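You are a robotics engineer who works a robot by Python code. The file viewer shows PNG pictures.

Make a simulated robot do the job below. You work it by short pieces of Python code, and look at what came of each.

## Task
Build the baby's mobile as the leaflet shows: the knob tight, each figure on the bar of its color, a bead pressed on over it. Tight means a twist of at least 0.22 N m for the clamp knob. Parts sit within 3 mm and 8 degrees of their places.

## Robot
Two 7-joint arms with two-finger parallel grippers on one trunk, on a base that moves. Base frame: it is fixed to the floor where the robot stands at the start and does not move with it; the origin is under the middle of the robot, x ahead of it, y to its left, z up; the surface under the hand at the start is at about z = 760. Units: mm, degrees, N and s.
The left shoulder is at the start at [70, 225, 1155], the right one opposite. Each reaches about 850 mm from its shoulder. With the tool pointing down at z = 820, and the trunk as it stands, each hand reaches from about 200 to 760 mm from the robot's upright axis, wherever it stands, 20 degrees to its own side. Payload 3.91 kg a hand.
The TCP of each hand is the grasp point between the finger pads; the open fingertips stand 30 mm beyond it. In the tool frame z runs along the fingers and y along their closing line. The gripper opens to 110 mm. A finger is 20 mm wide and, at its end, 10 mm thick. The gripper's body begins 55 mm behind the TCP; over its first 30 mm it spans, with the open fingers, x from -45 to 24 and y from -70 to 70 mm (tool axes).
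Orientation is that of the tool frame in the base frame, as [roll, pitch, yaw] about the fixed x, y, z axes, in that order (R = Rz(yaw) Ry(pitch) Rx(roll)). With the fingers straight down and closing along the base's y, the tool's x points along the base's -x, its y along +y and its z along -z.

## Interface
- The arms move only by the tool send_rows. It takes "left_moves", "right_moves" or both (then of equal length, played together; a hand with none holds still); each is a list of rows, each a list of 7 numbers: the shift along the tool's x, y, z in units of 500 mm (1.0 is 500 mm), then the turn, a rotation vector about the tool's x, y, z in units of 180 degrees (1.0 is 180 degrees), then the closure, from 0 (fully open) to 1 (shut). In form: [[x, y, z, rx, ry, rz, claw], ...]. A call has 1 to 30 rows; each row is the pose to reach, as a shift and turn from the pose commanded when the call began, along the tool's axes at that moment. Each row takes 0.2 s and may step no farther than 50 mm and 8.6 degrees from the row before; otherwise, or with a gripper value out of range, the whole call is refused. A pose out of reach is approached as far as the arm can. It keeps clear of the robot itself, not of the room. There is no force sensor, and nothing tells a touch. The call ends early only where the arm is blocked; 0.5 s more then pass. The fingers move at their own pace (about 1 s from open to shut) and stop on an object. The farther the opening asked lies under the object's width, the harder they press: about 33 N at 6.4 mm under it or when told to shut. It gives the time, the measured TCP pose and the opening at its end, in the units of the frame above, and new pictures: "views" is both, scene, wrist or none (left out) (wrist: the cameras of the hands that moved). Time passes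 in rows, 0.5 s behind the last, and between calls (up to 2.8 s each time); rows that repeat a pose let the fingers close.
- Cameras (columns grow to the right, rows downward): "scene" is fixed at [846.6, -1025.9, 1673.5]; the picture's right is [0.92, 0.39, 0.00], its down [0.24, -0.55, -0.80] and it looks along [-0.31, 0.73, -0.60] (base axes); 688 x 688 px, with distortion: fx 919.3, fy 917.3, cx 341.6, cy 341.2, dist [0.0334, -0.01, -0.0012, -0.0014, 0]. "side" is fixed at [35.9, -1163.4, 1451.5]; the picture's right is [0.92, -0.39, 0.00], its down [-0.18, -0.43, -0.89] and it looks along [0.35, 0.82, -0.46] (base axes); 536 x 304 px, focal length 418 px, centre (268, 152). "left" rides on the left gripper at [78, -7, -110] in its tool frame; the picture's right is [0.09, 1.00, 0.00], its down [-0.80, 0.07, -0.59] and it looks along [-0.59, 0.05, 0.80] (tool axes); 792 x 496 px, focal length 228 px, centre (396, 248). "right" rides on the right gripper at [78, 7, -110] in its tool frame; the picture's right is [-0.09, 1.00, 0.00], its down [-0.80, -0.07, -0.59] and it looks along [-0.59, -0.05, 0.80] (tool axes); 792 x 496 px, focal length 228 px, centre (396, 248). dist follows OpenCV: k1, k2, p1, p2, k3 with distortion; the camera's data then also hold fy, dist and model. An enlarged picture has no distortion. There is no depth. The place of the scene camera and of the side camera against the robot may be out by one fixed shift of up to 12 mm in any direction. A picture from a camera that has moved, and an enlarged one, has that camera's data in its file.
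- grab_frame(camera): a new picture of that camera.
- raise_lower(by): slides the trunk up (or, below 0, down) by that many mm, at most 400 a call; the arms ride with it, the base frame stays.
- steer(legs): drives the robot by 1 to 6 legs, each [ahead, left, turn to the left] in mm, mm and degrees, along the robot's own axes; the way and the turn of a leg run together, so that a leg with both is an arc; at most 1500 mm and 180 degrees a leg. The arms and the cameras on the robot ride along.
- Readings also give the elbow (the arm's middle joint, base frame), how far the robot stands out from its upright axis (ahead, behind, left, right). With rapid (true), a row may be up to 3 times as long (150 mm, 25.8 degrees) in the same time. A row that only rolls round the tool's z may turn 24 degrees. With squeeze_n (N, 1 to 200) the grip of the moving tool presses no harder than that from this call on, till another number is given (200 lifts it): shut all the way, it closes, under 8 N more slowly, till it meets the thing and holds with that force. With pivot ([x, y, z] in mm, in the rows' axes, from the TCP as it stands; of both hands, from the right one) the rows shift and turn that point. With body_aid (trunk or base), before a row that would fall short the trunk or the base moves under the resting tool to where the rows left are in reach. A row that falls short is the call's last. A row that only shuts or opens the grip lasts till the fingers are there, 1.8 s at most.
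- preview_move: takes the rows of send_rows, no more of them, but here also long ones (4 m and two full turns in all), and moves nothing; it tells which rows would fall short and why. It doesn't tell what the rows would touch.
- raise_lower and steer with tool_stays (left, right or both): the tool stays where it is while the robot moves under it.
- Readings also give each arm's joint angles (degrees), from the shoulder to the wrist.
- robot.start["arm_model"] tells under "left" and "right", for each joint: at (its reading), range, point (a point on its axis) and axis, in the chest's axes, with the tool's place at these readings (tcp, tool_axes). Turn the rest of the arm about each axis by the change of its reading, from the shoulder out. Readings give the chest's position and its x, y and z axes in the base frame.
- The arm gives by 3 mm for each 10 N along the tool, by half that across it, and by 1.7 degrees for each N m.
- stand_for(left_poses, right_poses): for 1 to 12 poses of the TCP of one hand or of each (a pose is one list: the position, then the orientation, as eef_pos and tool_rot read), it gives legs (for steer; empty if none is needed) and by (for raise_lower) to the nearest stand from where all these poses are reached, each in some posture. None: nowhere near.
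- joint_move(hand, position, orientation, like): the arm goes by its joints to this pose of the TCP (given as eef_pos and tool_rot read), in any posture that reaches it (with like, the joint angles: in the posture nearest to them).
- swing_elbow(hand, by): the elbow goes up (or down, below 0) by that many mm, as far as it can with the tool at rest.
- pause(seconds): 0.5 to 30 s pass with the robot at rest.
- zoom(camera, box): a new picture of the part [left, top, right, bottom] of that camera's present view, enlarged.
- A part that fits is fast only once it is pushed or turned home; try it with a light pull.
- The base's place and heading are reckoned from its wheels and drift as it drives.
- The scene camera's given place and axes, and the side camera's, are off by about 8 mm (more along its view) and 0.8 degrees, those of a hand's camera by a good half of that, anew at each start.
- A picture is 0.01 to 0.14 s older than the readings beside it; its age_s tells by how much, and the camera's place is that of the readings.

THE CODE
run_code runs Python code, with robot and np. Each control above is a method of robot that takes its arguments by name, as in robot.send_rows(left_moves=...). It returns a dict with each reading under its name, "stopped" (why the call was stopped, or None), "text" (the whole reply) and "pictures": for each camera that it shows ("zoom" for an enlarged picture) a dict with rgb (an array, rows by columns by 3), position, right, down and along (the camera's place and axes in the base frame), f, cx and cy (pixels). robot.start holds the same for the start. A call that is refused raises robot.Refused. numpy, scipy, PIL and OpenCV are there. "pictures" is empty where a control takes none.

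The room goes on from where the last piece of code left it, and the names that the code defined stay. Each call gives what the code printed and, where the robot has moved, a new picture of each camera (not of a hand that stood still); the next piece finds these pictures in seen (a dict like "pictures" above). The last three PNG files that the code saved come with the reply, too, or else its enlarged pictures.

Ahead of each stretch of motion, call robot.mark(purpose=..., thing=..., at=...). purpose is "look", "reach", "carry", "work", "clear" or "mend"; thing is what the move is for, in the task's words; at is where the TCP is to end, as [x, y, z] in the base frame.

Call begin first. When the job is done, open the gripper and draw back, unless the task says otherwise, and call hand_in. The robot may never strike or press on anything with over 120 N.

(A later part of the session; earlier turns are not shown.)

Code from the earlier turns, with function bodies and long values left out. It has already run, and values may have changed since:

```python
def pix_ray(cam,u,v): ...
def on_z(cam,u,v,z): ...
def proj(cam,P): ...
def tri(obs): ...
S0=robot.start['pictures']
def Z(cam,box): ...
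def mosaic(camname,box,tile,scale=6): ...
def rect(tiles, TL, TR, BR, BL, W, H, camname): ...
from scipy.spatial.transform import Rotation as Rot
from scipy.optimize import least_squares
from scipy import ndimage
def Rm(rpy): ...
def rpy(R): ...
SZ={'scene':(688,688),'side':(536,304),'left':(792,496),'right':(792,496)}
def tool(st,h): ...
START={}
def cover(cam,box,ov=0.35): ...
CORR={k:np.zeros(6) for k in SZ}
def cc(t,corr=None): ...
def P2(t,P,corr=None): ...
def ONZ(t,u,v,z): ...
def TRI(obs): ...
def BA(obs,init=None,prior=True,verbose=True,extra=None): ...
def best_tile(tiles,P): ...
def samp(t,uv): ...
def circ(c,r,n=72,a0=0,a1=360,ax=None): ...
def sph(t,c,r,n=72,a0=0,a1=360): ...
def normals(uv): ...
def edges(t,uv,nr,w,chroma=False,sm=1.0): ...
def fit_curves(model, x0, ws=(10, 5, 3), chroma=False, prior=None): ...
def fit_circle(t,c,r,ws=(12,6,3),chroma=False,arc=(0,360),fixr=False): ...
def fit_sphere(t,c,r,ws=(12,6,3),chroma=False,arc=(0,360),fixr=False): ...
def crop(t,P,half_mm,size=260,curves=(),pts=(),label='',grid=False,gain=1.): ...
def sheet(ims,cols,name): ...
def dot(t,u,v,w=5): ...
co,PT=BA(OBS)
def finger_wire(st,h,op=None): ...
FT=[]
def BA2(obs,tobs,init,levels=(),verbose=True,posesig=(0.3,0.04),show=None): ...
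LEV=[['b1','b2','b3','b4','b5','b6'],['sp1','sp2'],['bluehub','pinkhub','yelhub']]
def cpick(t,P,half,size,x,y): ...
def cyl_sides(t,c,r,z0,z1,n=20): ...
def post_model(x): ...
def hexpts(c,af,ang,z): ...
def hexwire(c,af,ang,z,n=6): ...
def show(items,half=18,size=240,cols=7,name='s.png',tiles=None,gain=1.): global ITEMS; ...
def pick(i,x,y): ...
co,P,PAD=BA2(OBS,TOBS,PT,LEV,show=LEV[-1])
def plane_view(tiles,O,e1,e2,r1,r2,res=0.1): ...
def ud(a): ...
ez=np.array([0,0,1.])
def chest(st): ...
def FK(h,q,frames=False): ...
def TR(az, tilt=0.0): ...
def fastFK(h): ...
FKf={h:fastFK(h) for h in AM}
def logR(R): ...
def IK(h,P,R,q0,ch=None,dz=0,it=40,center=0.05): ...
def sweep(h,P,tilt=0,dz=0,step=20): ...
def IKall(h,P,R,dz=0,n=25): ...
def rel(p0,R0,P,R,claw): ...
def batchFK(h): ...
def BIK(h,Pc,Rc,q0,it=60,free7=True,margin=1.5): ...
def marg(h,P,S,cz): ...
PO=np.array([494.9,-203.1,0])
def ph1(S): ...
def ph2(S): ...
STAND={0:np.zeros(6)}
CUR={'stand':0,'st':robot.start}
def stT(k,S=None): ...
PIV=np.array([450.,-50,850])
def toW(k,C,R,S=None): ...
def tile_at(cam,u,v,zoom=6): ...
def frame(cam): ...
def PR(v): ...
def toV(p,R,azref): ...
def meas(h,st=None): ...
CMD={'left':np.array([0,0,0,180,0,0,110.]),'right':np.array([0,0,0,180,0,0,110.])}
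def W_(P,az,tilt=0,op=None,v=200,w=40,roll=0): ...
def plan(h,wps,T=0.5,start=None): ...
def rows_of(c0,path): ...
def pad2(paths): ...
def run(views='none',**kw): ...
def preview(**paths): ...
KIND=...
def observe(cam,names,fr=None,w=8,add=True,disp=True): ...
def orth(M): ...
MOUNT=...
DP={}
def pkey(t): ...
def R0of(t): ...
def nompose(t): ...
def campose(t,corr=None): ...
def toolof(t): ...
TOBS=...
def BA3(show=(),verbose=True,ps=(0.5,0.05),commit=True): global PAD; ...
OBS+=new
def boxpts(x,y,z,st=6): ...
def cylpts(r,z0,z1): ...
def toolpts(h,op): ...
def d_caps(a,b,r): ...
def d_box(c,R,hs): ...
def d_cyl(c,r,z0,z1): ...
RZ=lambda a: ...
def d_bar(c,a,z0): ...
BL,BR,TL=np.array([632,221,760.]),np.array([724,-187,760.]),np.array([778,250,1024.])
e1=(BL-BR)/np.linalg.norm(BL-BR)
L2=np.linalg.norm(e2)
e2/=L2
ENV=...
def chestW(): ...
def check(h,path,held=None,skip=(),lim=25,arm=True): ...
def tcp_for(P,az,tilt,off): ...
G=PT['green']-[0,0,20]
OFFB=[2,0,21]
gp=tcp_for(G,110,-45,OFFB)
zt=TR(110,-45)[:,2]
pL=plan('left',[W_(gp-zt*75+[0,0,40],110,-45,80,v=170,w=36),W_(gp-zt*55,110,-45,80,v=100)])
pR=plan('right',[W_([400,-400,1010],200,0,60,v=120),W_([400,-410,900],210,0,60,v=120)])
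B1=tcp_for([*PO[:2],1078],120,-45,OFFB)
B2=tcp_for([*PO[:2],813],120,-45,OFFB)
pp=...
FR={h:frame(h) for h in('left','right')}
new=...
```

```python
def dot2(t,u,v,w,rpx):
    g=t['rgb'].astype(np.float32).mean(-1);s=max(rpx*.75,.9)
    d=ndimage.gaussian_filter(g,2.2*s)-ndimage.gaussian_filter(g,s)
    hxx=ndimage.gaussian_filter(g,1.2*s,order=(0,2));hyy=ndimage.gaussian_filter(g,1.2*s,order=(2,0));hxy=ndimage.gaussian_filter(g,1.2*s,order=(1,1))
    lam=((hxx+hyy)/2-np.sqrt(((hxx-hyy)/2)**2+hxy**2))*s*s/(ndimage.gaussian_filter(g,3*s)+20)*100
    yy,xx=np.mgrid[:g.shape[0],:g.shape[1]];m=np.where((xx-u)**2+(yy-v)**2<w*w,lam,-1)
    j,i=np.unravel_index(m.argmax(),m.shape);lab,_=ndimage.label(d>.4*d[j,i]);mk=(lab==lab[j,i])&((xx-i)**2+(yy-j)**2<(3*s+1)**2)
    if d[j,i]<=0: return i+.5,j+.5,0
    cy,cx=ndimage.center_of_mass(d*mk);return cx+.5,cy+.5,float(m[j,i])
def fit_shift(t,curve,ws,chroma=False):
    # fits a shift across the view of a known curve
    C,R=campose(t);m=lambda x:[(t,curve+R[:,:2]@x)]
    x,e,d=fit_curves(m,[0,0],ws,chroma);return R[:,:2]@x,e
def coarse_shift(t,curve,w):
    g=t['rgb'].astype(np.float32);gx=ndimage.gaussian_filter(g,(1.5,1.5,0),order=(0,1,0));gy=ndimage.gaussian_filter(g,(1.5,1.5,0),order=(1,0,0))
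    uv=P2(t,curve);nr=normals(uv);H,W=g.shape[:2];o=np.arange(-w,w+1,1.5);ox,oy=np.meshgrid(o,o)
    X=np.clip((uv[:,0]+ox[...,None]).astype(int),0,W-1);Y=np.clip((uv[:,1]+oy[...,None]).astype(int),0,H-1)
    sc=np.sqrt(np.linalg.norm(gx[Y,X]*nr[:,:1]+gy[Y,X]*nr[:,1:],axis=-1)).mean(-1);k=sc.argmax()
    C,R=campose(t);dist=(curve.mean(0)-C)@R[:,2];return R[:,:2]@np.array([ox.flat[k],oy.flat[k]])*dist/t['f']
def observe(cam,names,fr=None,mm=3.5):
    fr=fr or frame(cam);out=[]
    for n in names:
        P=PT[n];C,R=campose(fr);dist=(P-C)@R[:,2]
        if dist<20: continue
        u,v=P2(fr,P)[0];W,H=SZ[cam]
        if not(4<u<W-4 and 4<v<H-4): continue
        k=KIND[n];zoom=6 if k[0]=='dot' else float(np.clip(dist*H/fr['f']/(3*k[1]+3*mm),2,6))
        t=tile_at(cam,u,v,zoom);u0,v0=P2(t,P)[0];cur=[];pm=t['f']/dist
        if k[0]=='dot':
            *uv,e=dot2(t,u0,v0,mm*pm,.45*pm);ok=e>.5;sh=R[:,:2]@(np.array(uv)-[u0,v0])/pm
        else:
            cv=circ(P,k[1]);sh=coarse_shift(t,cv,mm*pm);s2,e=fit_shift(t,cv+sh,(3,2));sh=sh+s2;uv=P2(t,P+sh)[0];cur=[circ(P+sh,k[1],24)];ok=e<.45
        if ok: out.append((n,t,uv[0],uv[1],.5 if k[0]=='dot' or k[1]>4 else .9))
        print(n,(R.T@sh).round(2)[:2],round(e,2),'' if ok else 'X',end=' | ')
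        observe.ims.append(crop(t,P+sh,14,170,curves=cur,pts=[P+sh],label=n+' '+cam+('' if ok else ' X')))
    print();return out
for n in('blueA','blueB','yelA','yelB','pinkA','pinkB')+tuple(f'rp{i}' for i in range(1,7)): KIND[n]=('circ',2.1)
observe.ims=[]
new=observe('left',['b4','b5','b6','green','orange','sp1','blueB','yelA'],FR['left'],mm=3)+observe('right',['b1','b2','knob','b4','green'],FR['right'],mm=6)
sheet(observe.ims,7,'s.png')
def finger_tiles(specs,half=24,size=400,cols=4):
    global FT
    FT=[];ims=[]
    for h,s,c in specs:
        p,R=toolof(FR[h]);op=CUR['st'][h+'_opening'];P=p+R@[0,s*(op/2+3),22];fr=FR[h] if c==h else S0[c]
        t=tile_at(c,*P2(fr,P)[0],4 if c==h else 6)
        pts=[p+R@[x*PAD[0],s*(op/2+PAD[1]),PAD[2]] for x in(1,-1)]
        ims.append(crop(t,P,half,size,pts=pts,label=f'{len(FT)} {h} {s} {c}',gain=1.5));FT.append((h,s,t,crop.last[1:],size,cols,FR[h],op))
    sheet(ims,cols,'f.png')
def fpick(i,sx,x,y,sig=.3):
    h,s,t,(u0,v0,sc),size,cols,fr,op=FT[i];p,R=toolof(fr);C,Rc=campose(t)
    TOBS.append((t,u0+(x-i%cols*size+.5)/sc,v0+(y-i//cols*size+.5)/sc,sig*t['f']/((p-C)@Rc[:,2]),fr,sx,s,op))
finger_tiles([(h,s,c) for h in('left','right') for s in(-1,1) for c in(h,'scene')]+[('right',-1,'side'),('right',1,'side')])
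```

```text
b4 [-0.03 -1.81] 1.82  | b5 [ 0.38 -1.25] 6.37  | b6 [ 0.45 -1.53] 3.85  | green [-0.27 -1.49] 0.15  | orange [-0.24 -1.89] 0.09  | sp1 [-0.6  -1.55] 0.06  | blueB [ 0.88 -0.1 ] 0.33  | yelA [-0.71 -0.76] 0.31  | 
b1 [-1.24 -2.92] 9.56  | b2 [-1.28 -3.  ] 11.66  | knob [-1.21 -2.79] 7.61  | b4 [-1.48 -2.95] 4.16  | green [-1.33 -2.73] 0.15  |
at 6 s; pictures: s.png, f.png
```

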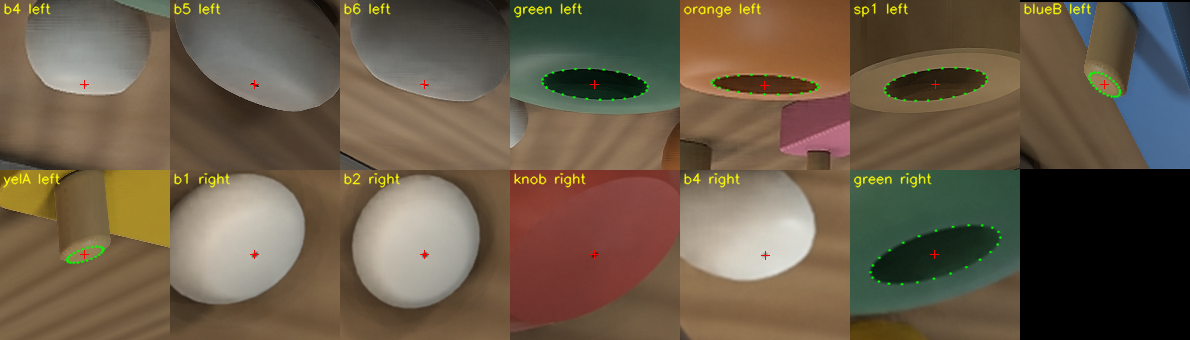

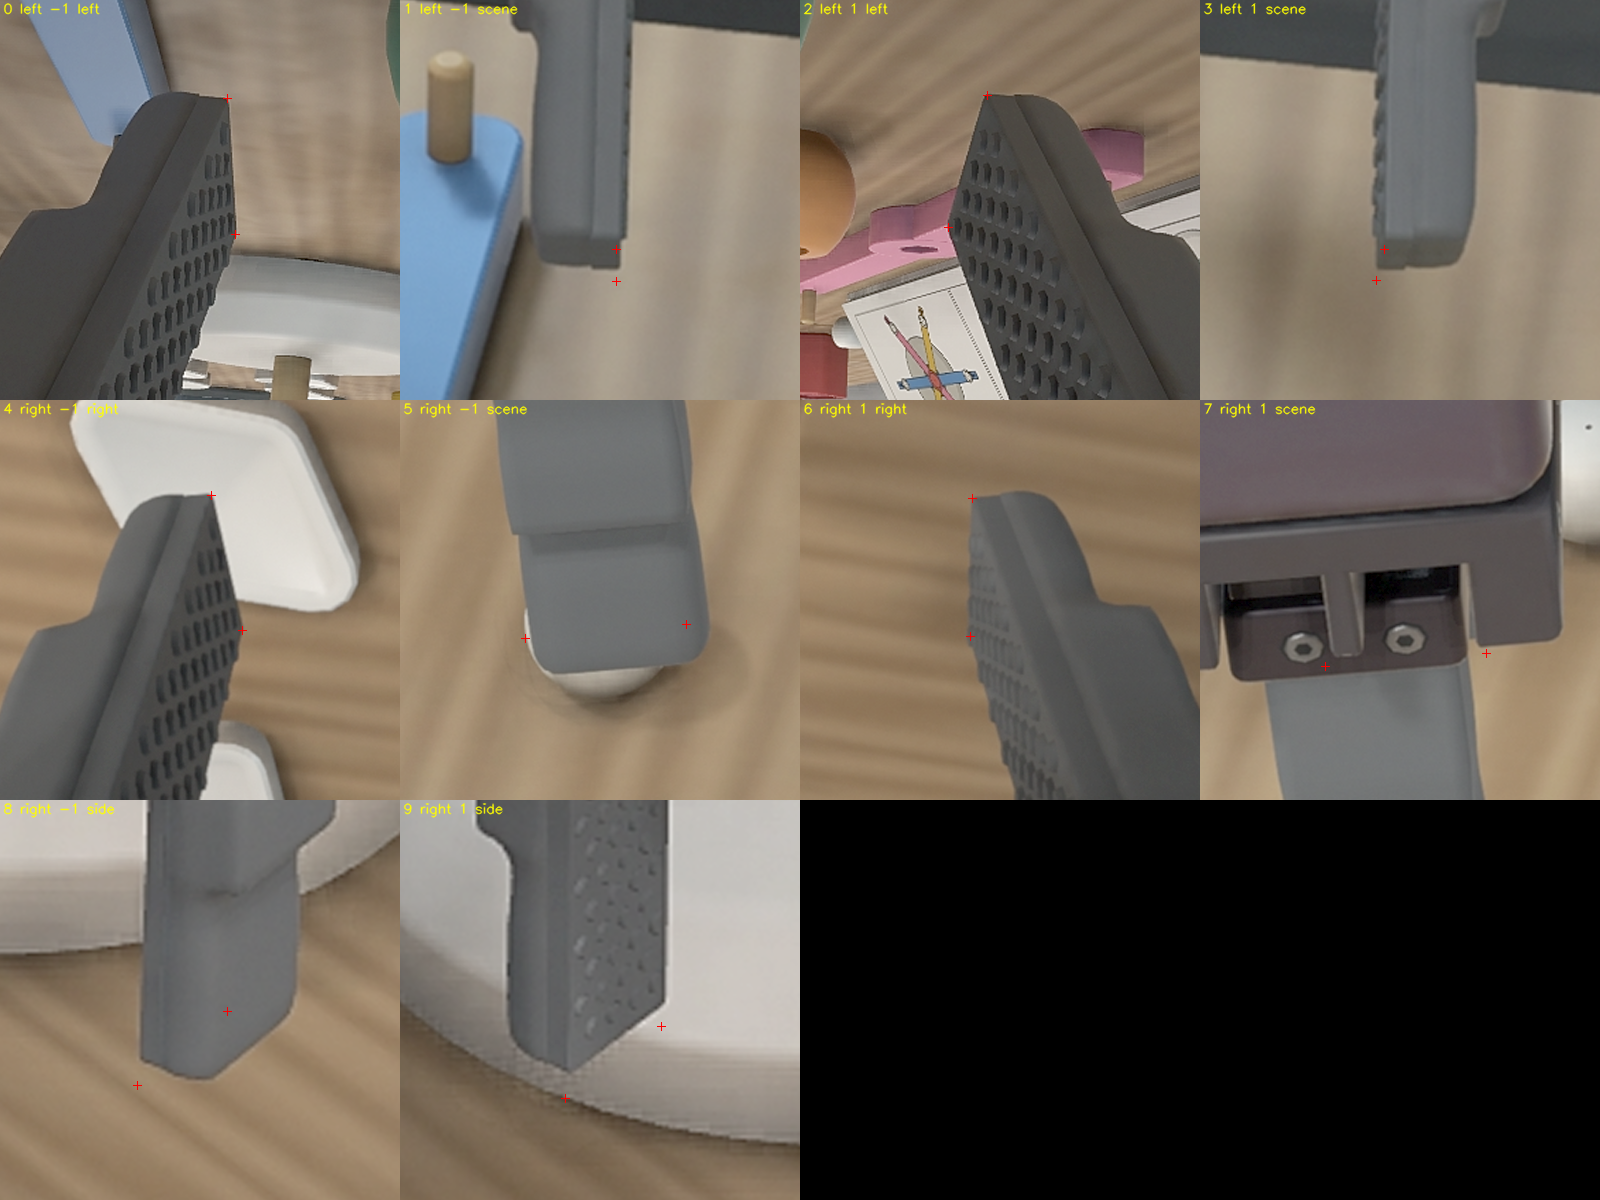

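```python
for a in[(0,1,228,98),(0,-1,236,235),(1,-1,626,237),(1,1,619,268),(2,1,988,95),(2,-1,948,228),(3,-1,1386,238),(3,1,1377,268),(4,1,212,494),(4,-1,242,631),(6,1,972,498),(6,-1,969,637),(8,1,140,1058),(9,1,569,1071),(9,-1,666,1001)]: fpick(*a,sig=.2)
OBS+=new
PS=(1.3,0.1)
BA3(show=['green','orange','b1','b4','sp1','sp2','knob','blueA','blueB','yelA','yelB'],ps=PS)
for h in FR: print(h,(toV(*toolof(FR[h]),CMD[h][3])-CMD[h][:6]).round(2))
```

```text
scene [-1.62  3.4   5.19 -0.61 -0.51  0.24] +- [1.95 1.05 2.7  0.03 0.08 0.06]
side [ 5.84  1.5  10.25 -0.23  0.35 -0.14] +- [2.05 1.09 2.74 0.04 0.08 0.05]
left [-2.48 -2.4   0.04  0.07 -0.08 -0.21] +- [0.25 0.29 0.45 0.07 0.08 0.06]
right [-0.27  2.46 -8.89  0.1   0.46  0.32] +- [0.25 0.3  0.51 0.07 0.08 0.07]
pad [ 9.71  0.8  30.  ] tool res/sig [0.8 1.2 0.4 0.8 0.5 0.9 0.2 0.5 0.3 1.  0.5 0.3 1.1 0.4 0.5 0.4 3.7 0.5 0.5 0.4 1.4 0.5 0.5 0.5 0.1 0.3 0.2 0.6 0.5] stand [-0.39  1.   -0.    0.    0.01 -0.02]
 dp ('left', 0, 403.0, 90.9, 1137.3) [ 0.03  0.33  0.31  0.01 -0.04 -0.01]
 dp ('left', 1, 465.1, -10.6, 1138.2) [-0.22 -0.71  0.97  0.04  0.02 -0.02]
 dp ('right', 1, 371.5, -311.4, 1139.8) [-1.3  -0.68  0.24  0.07  0.02  0.06]
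 dp ('left', 1, 383.8, 332.0, 857.0) [ 0.1   0.68 -0.55 -0.03 -0.   -0.03]
 dp ('right', 1, 327.5, -443.0, 1010.8) [ 0.71  1.45 -0.28 -0.05 -0.04 -0.03]
res rms 0.59 bad [('blueB', 'right', np.float64(3.3))]
green [454.89 160.12 800.24] +- [1.  1.  0.7]
orange [557.5   28.4  791.35] +- [1.  1.  0.7]
b1 [ 328.09 -261.68  776.2 ] +- [1.  1.  0.7]
b4 [486.09  12.34 776.25] +- [0.9 0.9 0.7]
sp1 [556.37 202.41 776.32] +- [1.  1.1 0.7]
sp2 [ 670.75 -224.06  776.36] +- [1.1 1.1 0.7]
knob [ 308.91 -152.03  784.29] +- [1.  0.9 0.7]
blueA [401.24  33.84 786.16] +- [1.  1.  0.7]
blueB [354.75 248.58 786.22] +- [1.1 1.2 0.7]
yelA [505.46 287.96 786.16] +- [1.1 1.2 0.7]
yelB [719.65 335.01 786.17] +- [1.4 1.5 0.7]
left [-1.06  1.86 -0.82 -0.2  -0.18 -0.32]
right [-1.88  1.03  1.04 -0.01  0.35  0.26]
at 6 s; pictures: none, as the robot has not moved
```

```python
def resect(obs,fr,ps=(2.,.15)):
    k=pkey(fr);d0=DP.get(k,np.zeros(6))
    def f(d):
        DP[k]=d;return np.concatenate([(P2(o[1],PT[o[0]])[0]-[o[2],o[3]])/np.hypot(o[4],.1*o[1]['f']/np.linalg.norm(PT[o[0]]-fr['position'])) for o in obs]+[d/np.array([ps[0]]*3+[ps[1]]*3)])
    s=least_squares(f,d0,loss='soft_l1');DP[k]=s.x
    print('dp',s.x.round(2),'res',[round(float(np.linalg.norm(s.fun[2*i:2*i+2])),1) for i in range(len(obs))])
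def rebase(h):
    v=toV(*toolof(FR[h]),CMD[h][3]);print(h,'true',v.round(2),'true-cmd',(v-CMD[h][:6]).round(2));CMD[h][:6]=v
def sync(h,names,mm=4.5,keep=True,reb=True):
    observe.ims=[];FR[h]=frame(h);new=observe(h,names,FR[h],mm)
    if observe.ims: sheet(observe.ims,8,'obs.png')
    resect(new,FR[h])
    if keep: OBS.extend(new)
    if reb: rebase(h)
    return new
def grip(path,op):
    v=path[-1].copy();v[6]=op;return np.vstack([path,v])
def then(path,h,wps,T=.5): return np.vstack([path,plan(h,wps,T,start=path[-1])])
for h in FR: rebase(h)
# post again in the present frame
c0=PO[:2].copy();x,e,d=fit_curves(post_model,[*c0,8],ws=(6,3,2));print('post',x,e);PO[:2]=x[:2]
t=[o[1] for o in OBS if o[0]=='sp1' and o[1]['cam']=='left'][-1];C,R=campose(t);a=np.degrees(np.arctan2(*(C-PT['sp1'])[1::-1]))
t2=tile_at('left',*P2(FR['left'],PT['sp1']-[0,0,9])[0],6)
x,e,d=fit_curves(lambda x:[(t2,circ([*PT['sp1'][:2],x[0]],14,30,a-60,a+60))],[760.],ws=(12,6,3));print('table',x,e)
G=PT['green']-[0,0,20.3];gp=tcp_for(G,110,-45,OFFB)
B1=tcp_for([*PO[:2],1078],120,-45,OFFB)
p=grip(plan('left',[W_(gp,110,-45,72,v=90)]),0)
p=then(p,'left',[W_(gp+[0,0,50],110,-45,v=130),W_(B1+[-25,90,-10],118,-45,v=230),W_(B1+[0,0,8],120,-45,v=150),W_(B1,120,-45,v=50)])
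held=sph(FR['left'],[0,0,0],26.5)*0+circ(OFFB,26.5,72,ax=(np.array([1.,0,0]),ez))
pc=p.copy();pc[pc[:,6]<1,6]=53;check('left',pc,held=held,skip=['green']);preview(left=p)
```

```text
left true [435.82 210.92 835.1  109.8  -45.18  -0.32] true-cmd [-1.06  1.86 -0.82 -0.2  -0.18 -0.32]
right true [ 398.12 -408.97  901.04  209.99    0.35    0.26] true-cmd [-1.88  1.03  1.04 -0.01  0.35  0.26]
post [ 495.16027705 -203.64721297    7.90817364] 0.25040830791340307
table [760.9034945] 0.10267750767859697
left 24 rows; near: [(('held', 'table'), (-6.6, 6.0)), (('finger', 'table'), (7.9, 6.0)), (('held', 'post'), (9.5, 24.0)), (('finger', 'blue'), (15.4, 4.0))] ikerr 0.0 q [105.  28. -79. 118. -62.  -5. 124.]
preview 24 rows: every row is in reach
at 6 s; pictures: scene, side, 246_zoom.png
```

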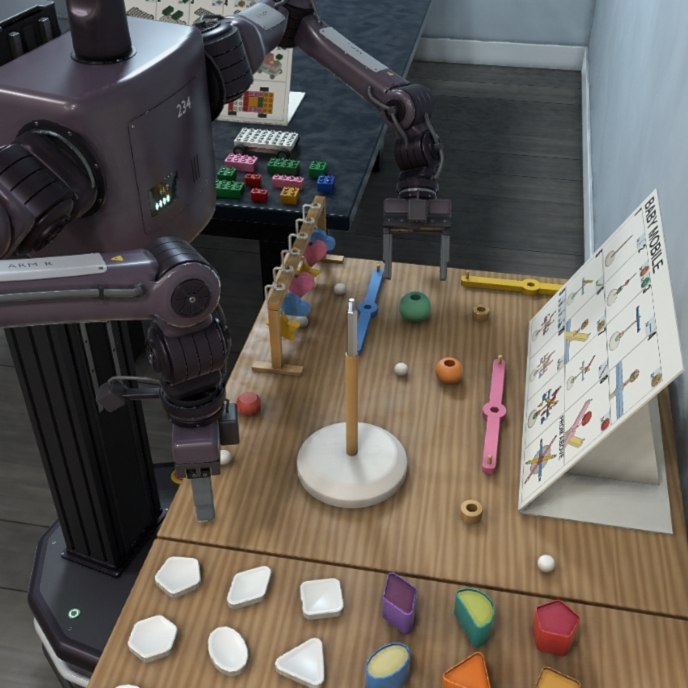

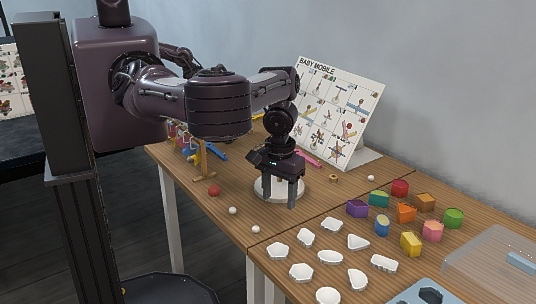

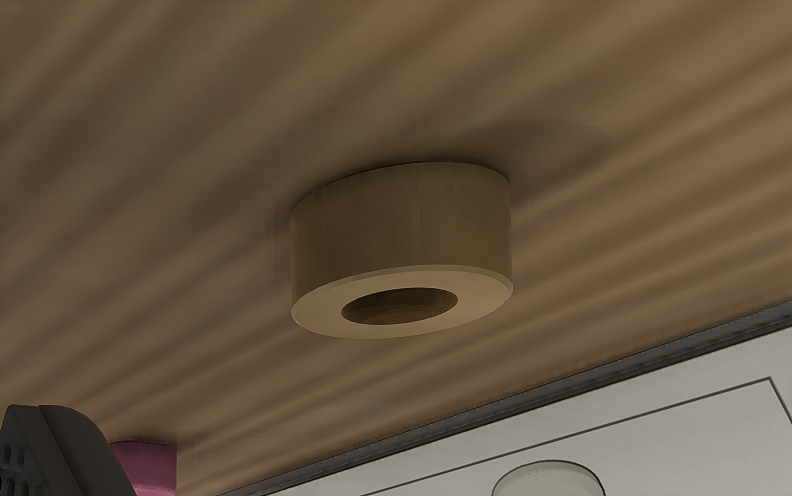

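```python
def mark(purpose,thing,at): robot.mark(purpose=purpose,thing=thing,at=[round(float(x),1) for x in at[:3]])
mark('reach','green ball',gp)
ok=run(left=grip(plan('left',[W_(gp,110,-45,72,v=90)]),0))
if ok and 48<CUR['st']['left_opening']<56:
    mark('carry','green ball',B1)
    run(left=plan('left',[W_(gp+[0,0,50],110,-45,v=130),W_(B1+[-25,90,-10],118,-45,v=230),W_(B1+[0,0,8],120,-45,v=150),W_(B1,120,-45,v=50)]))
    sync('left',['b1','b2','b4','b6','knob','orange','sp2','sp1','blueA','pinkA','pinkB'])
```

```text
left t 9.3 meas [448.88 173.   797.81 110.28 -44.7    0.61] err [-1.41  0.26  1.6   0.28  0.3   0.61] op 51.9 q [101.5, 89.8, -134.6, 114.5, -29.8, 21.0, 43.4] cz 1155.6
left t 13.7 meas [ 489.19 -192.12 1094.39  120.08  -45.      0.3 ] err [ 0.74 -0.11  0.13  0.08  0.    0.3 ] op 51.9 q [119.7, 29.7, -93.9, 119.9, -48.7, 0.8, 130.1] cz 1157.1
sp2 [1.13 1.64] 0.14  | 
dp [-1.03 -0.93 -0.33  0.04 -0.02 -0.04] res [0.0]
left true [ 489.8  -192.26 1094.62  119.89  -44.89    0.12] true-cmd [ 1.35 -0.25  0.35 -0.11  0.11  0.12]
at 14 s; pictures: scene, left, side, obs.png
```

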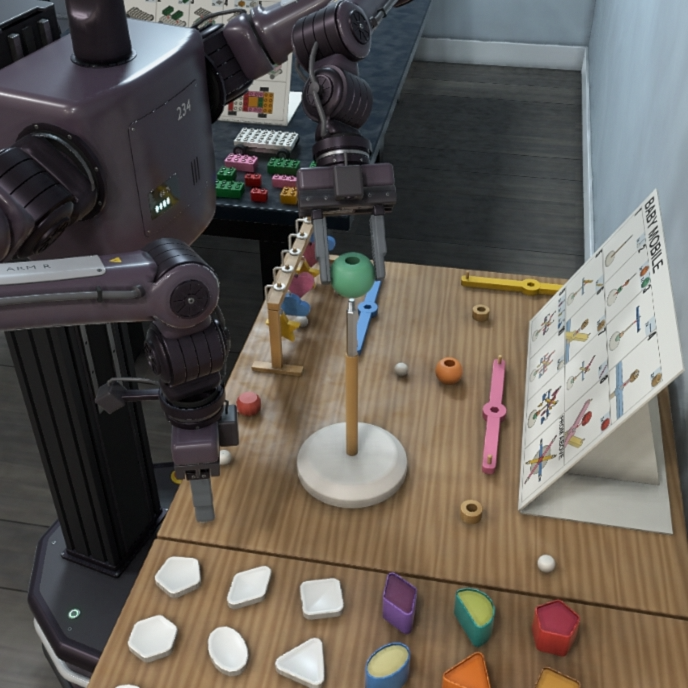

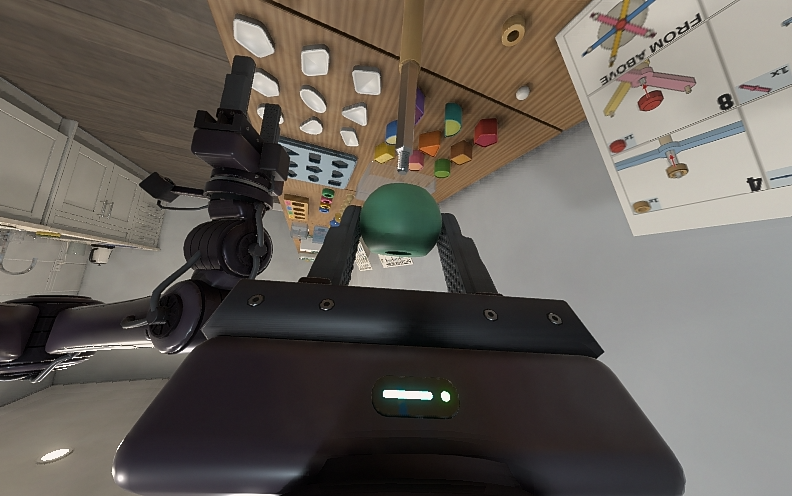

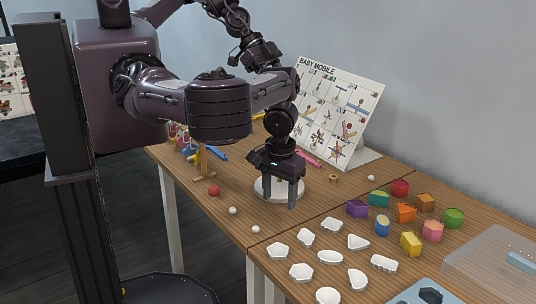

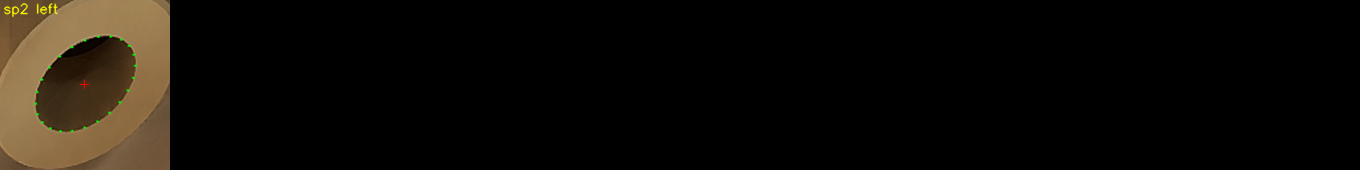

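```python
def view(cam,P,half,fr=None):
    fr=fr or (FR[cam] if cam in FR else S0[cam]);C,R=campose(fr);dist=(np.array(P)-C)@R[:,2]
    return tile_at(cam,*P2(fr,P)[0],float(np.clip(dist*min(SZ[cam])/fr['f']/(2.1*half),1.2,6)))
t=best_tile(START['scene'],[*PO[:2],1041]);Q,r,e=fit_circle(t,ONZ(t,*P2(t,[*PO[:2],1041.5])[0],1041.5),2.9,ws=(5,3,2));print(Q,r,e)
o,d=pix_ray(cc(t),*P2(t,Q)[0]);s=(PO[:2]-o[:2])@d[:2]/(d[:2]@d[:2]);PT['stud']=o+s*d;print('stud',PT['stud']);KIND['stud']=('circ',2.9);OBS.append(('stud',t,*P2(t,Q)[0],.5))
t=best_tile(START['side'],[*PO[:2],1041]);sh,e=fit_shift(t,circ(PT['stud'],2.9),(3,2));print(sh,e);OBS.append(('stud',t,*P2(t,PT['stud']+sh)[0],.8))
sync('left',['sp2','b3','stud'],mm=2.5,reb=True)
p,R=toolof(FR['left']);Bc=p+R@OFFB;print('ball by model',Bc)
TT={c:view(c,Bc-[0,0,12],48) for c in('left','scene','side')}
sheet([crop(t,Bc-[0,0,12],45,560,curves=[circ(Bc+[0,0,20.3],8.7,24),sph(t,Bc,26.5,40),circ(PT['stud'],2.9,12)],label=c) for c,t in TT.items()],3,'s.png')
```

```text
[ 495.30902084 -203.5771326  1041.5       ] 2.9871150374488007 0.045575270925027486
stud [ 495.31148927 -203.58293995 1041.50442896]
[-0.06243764  0.07996583  0.09175051] 0.1642476463094107
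sp2 [0.01 0.  ] 0.18  | b3 [-0.18  0.33] 10.49  | stud [ 2.14 -2.58] 0.47 X | 
dp [-0.85 -1.24  0.51  0.05  0.04 -0.09] res [0.2, 0.3]
left true [ 490.47 -192.74 1094.12  120.    -44.87    0.17] true-cmd [ 0.68 -0.47 -0.5   0.11  0.02  0.05]
ball by model [ 497.11819413 -204.3737305  1077.82776779]
at 14 s; pictures: obs.png, s.png
```

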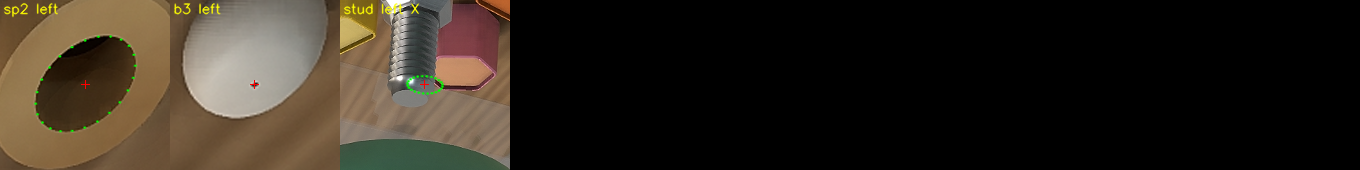

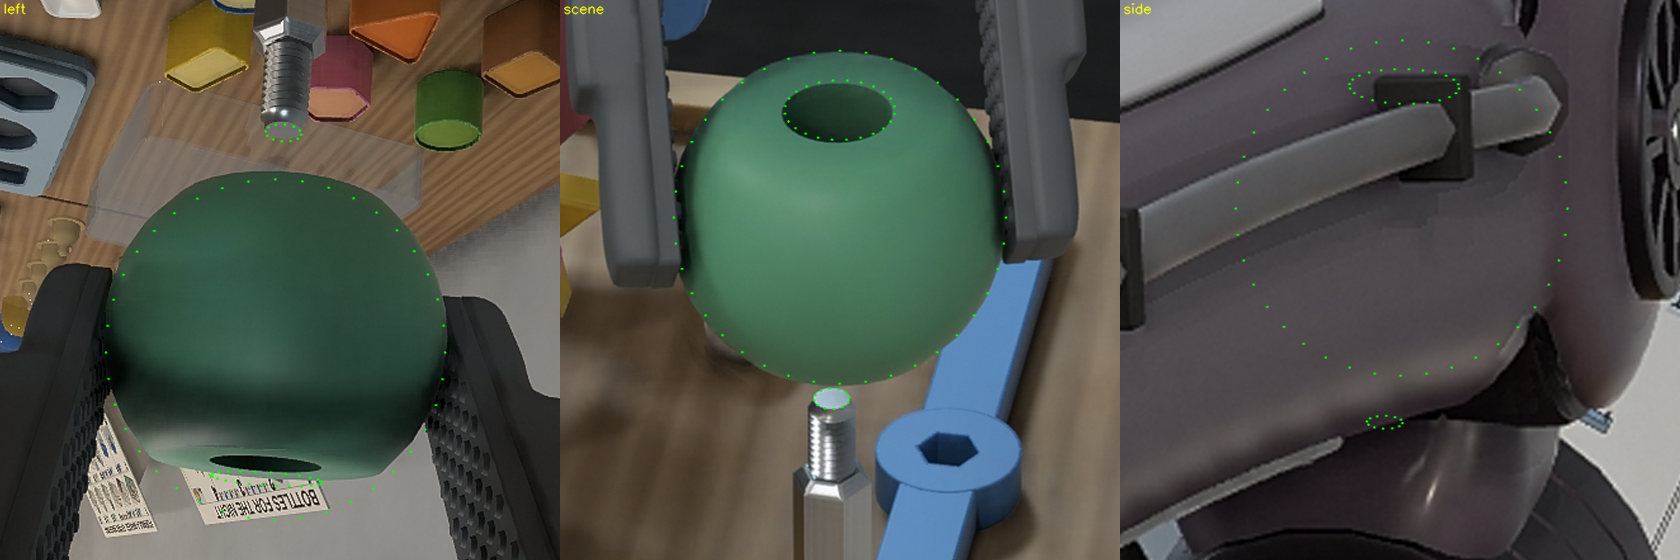

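```python
def tiltR(a,b): return Rot.from_rotvec(np.radians([a,b,0])).as_matrix()
def fit_ball(Bc,rad,hh,TT,show=True):
    tl,ts=TT['left'],TT['scene'];top=Bc+[0,0,hh];ob=[]
    for t in(tl,ts):
        cv=circ(top,8.72);C,R=campose(t);pm=t['f']/((top-C)@R[:,2]);sh=coarse_shift(t,cv,3.5*pm);s2,e=fit_shift(t,cv+sh,(4,2));ob.append((t,*P2(t,top+sh+s2)[0]))
    top,e=TRI(ob);print('top',top.round(2),e)
    m=lambda x:[(tl,sph(tl,x[:3],x[3],30,10,50)),(tl,sph(tl,x[:3],x[3],30,130,170)),(ts,sph(ts,x[:3],x[3],30,-70,-25)),(ts,sph(ts,x[:3],x[3],30,205,250)),(ts,sph(ts,x[:3],x[3],30,25,45)),(ts,sph(ts,x[:3],x[3],30,135,155))]
    x,e,d=fit_curves(m,[*(top-[0,0,hh]),rad],ws=(14,7,3));print('centre',x.round(2),round(e,2))
    def m2(y):
        Q=tiltR(y[3],y[4]);return [(t,circ(y[:3],8.72,72,ax=(Q[:,0],Q[:,1]))) for t in(tl,ts)]
    y,e,d=fit_curves(m2,[*top,0,0],ws=(6,3,2));print('rim',y.round(2),round(e,2),'axis',tiltR(*y[3:])[:,2].round(3))
    sheet([crop(t,Bc-[0,0,5],rad*1.45,600,curves=[P for tt,P in m(x)+m2(y) if tt is t]) for t in(tl,ts)],2,'s.png')
    return y[:3],tiltR(*y[3:])[:,2],x
top,ax,x=fit_ball(Bc,26.5,20,TT)
```

```text
top [ 495.75 -202.55 1096.14] [0.2, 0.2]
centre [ 496.2  -203.3  1076.67   26.84] 0.25
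rim [ 495.82 -202.41 1096.12    0.12   -0.05] 0.13 axis [-0.001 -0.002  1.   ]
at 14 s; pictures: s.png
```

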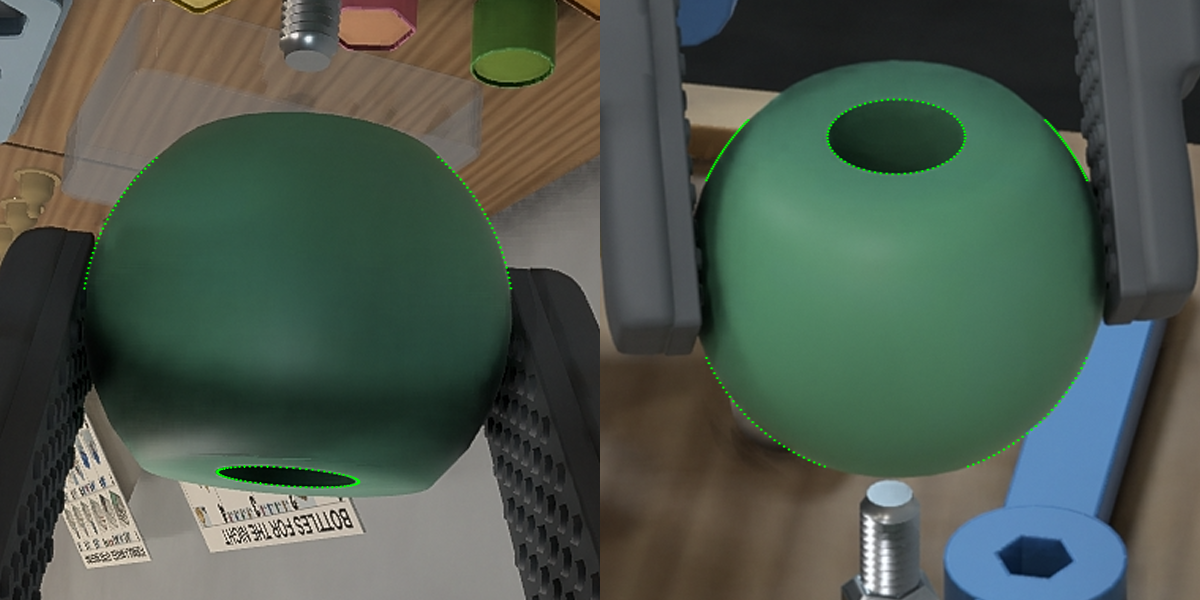

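```python
PO[:2]=[495.25,-203.6]
def hand_to(h,pt_now,pt_to): return CMD[h][:3]+np.array(pt_to)-np.array(pt_now)
def Wc(h,P,op=None,v=100,w=40,daz=0): c=CMD[h];return W_(P,c[3]+daz,c[4],op,v,w,c[5])
top0=np.array([495.9,-202.6,1096.1]);p,R=toolof(FR['left']);HTOP=R.T@(top0-p)
a=hand_to('left',top0,[*PO[:2],1086]);b=hand_to('left',top0,[*PO[:2],1007])
mark('carry','green ball',hand_to('left',top0,[*PO[:2],832]))
run(left=plan('left',[Wc('left',a,v=40),Wc('left',b,v=80)],T=.4))
sync('left',['sp2','b3','b1','b2'],mm=3)
p,R=toolof(FR['left']);top=p+R@HTOP;print('top',top.round(2))
TT={c:view(c,top-[0,0,25],48) for c in('left','scene')}
def post_fit(tiles_z,r=7.93,ws=(14,7,3)):
    m=lambda x:[(t,L) for t,z0,z1 in tiles_z for L in cyl_sides(t,x,r,z0,z1)]
    x,e,d=fit_curves(m,PO[:2],ws,prior=[3,3]);print('post by edges',x.round(2),round(e,2));return x
post_fit([(TT['left'],935,955)])
sheet([crop(t,top-[0,0,25],45,560,curves=[circ(top,8.7,24),circ([*PO[:2],959.3],8,24),circ(PT['stud'],2.9,12)],label=c) for c,t in TT.items()],2,'s.png')
```

```text
left t 15.8 meas [ 487.98 -193.22 1006.89  120.18  -45.1     0.2 ] err [-1.84  0.52  1.87  0.18 -0.23  0.03] op 51.9 q [111.6, 28.5, -102.6, 122.3, -40.9, -11.2, 124.6] cz 1155.4
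sp2 [-2.65 -0.14] 0.08  | b3 [-2.81 -0.07] 8.49  | b2 [-1.47 -0.15] 11.73  | 
dp [ 1.89  1.18 -0.6   0.08  0.05 -0.01] res [0.4, 0.5, 0.1]
left true [ 488.3  -192.91 1007.5   120.03  -44.87    0.19] true-cmd [-1.52  0.83  2.48  0.02 -0.    0.02]
top [ 493.73 -202.77 1009.48]
post by edges [ 494.43 -202.6 ] 0.07
at 16 s; pictures: scene, left, side, obs.png, s.png
```

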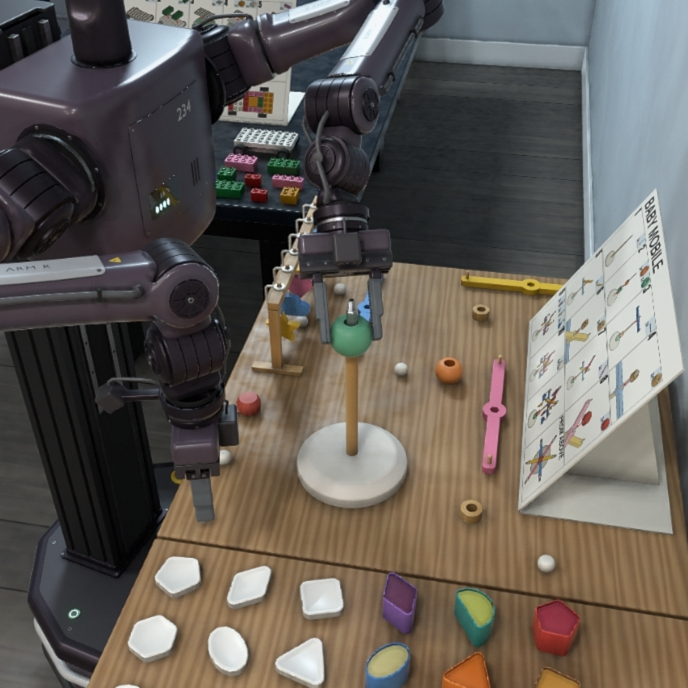

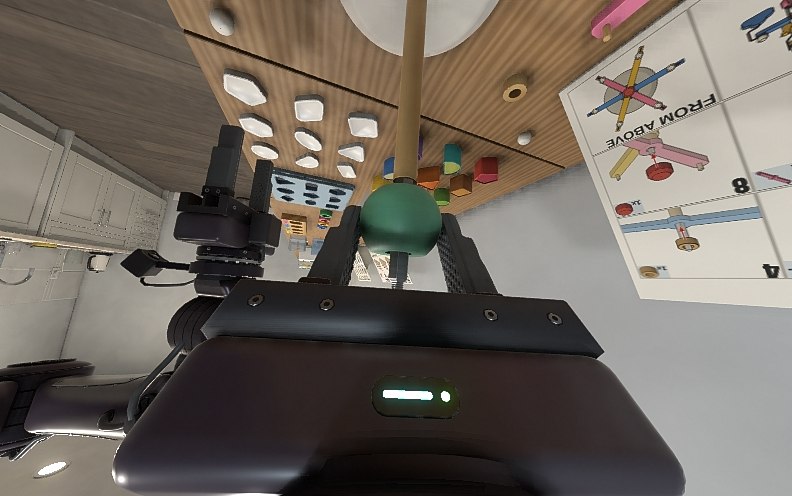

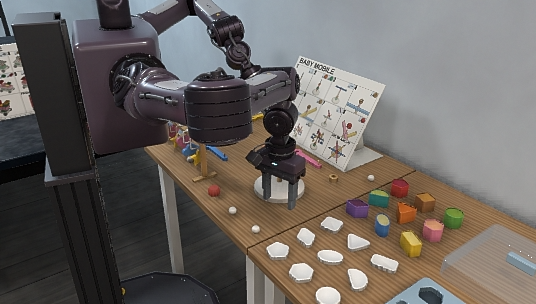

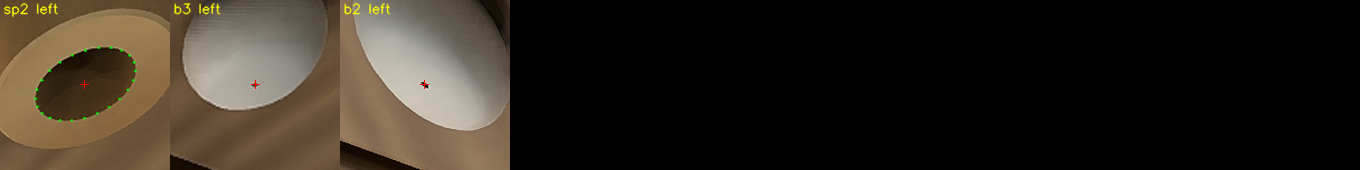

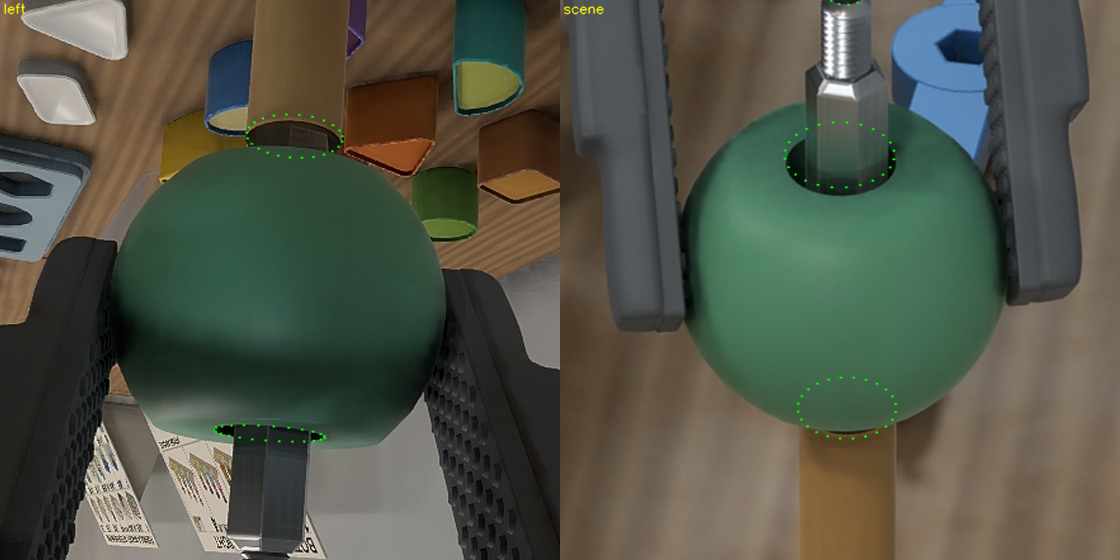

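```python
def joint(h,model,ws=(10,5,3),extra0=(),extrasig=(),ps=(2.,.15),wpx=1.5,obs=None,name='j.png',half=None):
    fr=FR[h];k=pkey(fr);obs=[o for o in OBS if o[1]['cam']==h and pkey(o[1])==k] if obs is None else obs
    x=np.r_[DP.get(k,np.zeros(6)),extra0];x00=np.r_[np.zeros(6),extra0];sg=np.r_[[ps[0]]*3,[ps[1]]*3,extrasig]
    def M(x):
        DP[k]=x[:6];return model(*toolof(fr),x[6:])
    for w in ws:
        data=[]
        for t,P in M(x):
            uv=P2(t,P);nr=normals(uv);e,g=edges(t,uv,nr,w);data.append((e,nr,np.clip(g/(np.median(g)+1e-6),0,1)))
        def f(x):
            r=[((P2(t,P)-e)*nr).sum(1)*g/wpx for (t,P),(e,nr,g) in zip(M(x),data)]
            r+=[(P2(o[1],PT[o[0]])[0]-[o[2],o[3]])/np.hypot(o[4],.15*o[1]['f']/np.linalg.norm(PT[o[0]]-fr['position'])) for o in obs]
            return np.concatenate(r+[(x-x00)/sg])
        s=least_squares(f,x,loss='soft_l1',f_scale=1.);x=s.x
    cur=M(x);sd=np.sqrt(np.diag(np.linalg.pinv(s.jac.T@s.jac)))
    print('dp',x[:6].round(2),'extra',x[6:].round(2),'sd',sd.round(2),'edge med',[round(float(np.median(np.abs(((P2(t,P)-e)*nr).sum(1)))),1) for (t,P),(e,nr,g) in zip(cur,data)],'lm',[(o[0],round(float(np.linalg.norm(P2(o[1],PT[o[0]])[0]-[o[2],o[3]])),1)) for o in obs])
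    ts=list({id(t):t for t,P in cur}.values());ims=[]
    for t in ts:
        Ps=[P for tt,P in cur if tt is t];A=np.concatenate(Ps);c=(A.max(0)+A.min(0))/2
        ims.append(crop(t,c,half or np.linalg.norm(A-c,axis=1).max()*1.15+4,520,curves=[P[::2] for P in Ps],label=t['cam']))
    sheet(ims,min(3,len(ims)),name);return x[6:]
def mdl(p,R,e):
    top=p+R@HTOP;tl,ts=TT['left'],TT['scene']
    return [(tl,L) for L in cyl_sides(tl,PO,7.93,938,955)]+[(tl,circ([*PO[:2],958.9],7.93,20,80,160)),(ts,circ(top,8.72,40,-160,30))]
joint('left',mdl)
p,R=toolof(FR['left']);top=p+R@HTOP;print('top',top.round(2));rebase('left')
```

```text
dp [ 2.08 -0.79 -0.23 -0.12  0.07  0.02] extra [] sd [0.11 0.12 0.09 0.03 0.03 0.03] edge med [0.1, 0.6, 0.1, 0.2] lm [('sp2', 1.5), ('b3', 0.6), ('b2', 7.5)]
top [ 493.92 -202.82 1007.96]
left true [ 488.49 -192.97 1005.94  120.02  -45.06    0.14] true-cmd [ 0.19 -0.05 -1.56 -0.01 -0.19 -0.05]
at 16 s; pictures: j.png
```

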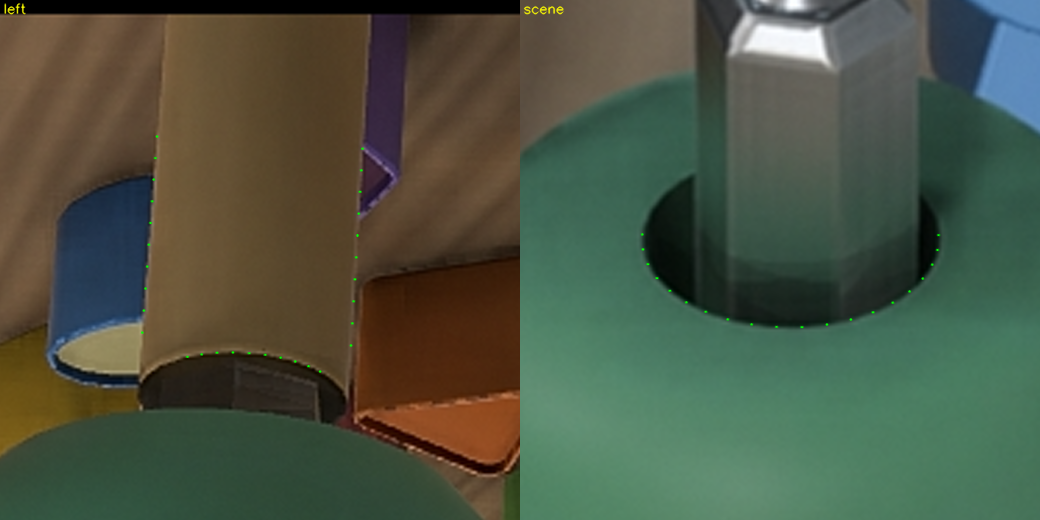

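```python
a=hand_to('left',top,[*PO[:2],1004]);b=hand_to('left',top,[*PO[:2],985]);c=hand_to('left',top,[PO[0]+.4,PO[1]-.2,845]);d=hand_to('left',top,[PO[0]+.4,PO[1]-.2,832])
run(left=plan('left',[Wc('left',a,v=15),Wc('left',b,v=45),Wc('left',c,v=120),Wc('left',d,v=45)],T=.4))
sync('left',['sp2','b3','b1','b2','knob','pinkA'],mm=4)
p,R=toolof(FR['left']);top=p+R@HTOP;print('top',top.round(2))
TT={c:view(c,top-[0,0,25],48) for c in('left','scene','side')}
sheet([crop(t,top-[0,0,25],45,560,curves=[circ(top,8.7,24)]+cyl_sides(t,PO,7.93,835,870,8),label=c) for c,t in TT.items()],3,'s.png')
```

```text
left t 18.7 meas [ 489.06 -194.41  830.09  120.18  -44.7     0.2 ] err [-1.16 -0.46  0.11  0.17  0.37  0.07] op 51.9 q [90.2, 23.8, -118.9, 112.5, -18.3, -25.8, 101.5] cz 1158.1
sp2 [-2.42 -0.99] 0.08  | b3 [-2.44 -0.95] 2.37  | b1 [1.65 0.21] 4.58  | b2 [ 0.64 -0.49] 3.17  | pinkA [ 3.77 -3.16] 0.4  | 
dp [ 1.58  1.52 -1.93  0.1  -0.05  0.05] res [0.6, 1.3, 0.5, 0.8, 51.4]
left true [ 489.15 -193.26  830.94  120.06  -44.69    0.15] true-cmd [-1.07  0.69  0.95  0.04  0.38  0.01]
top [ 494.59 -203.12  832.88]
at 19 s; pictures: scene, left, side, obs.png, s.png
```

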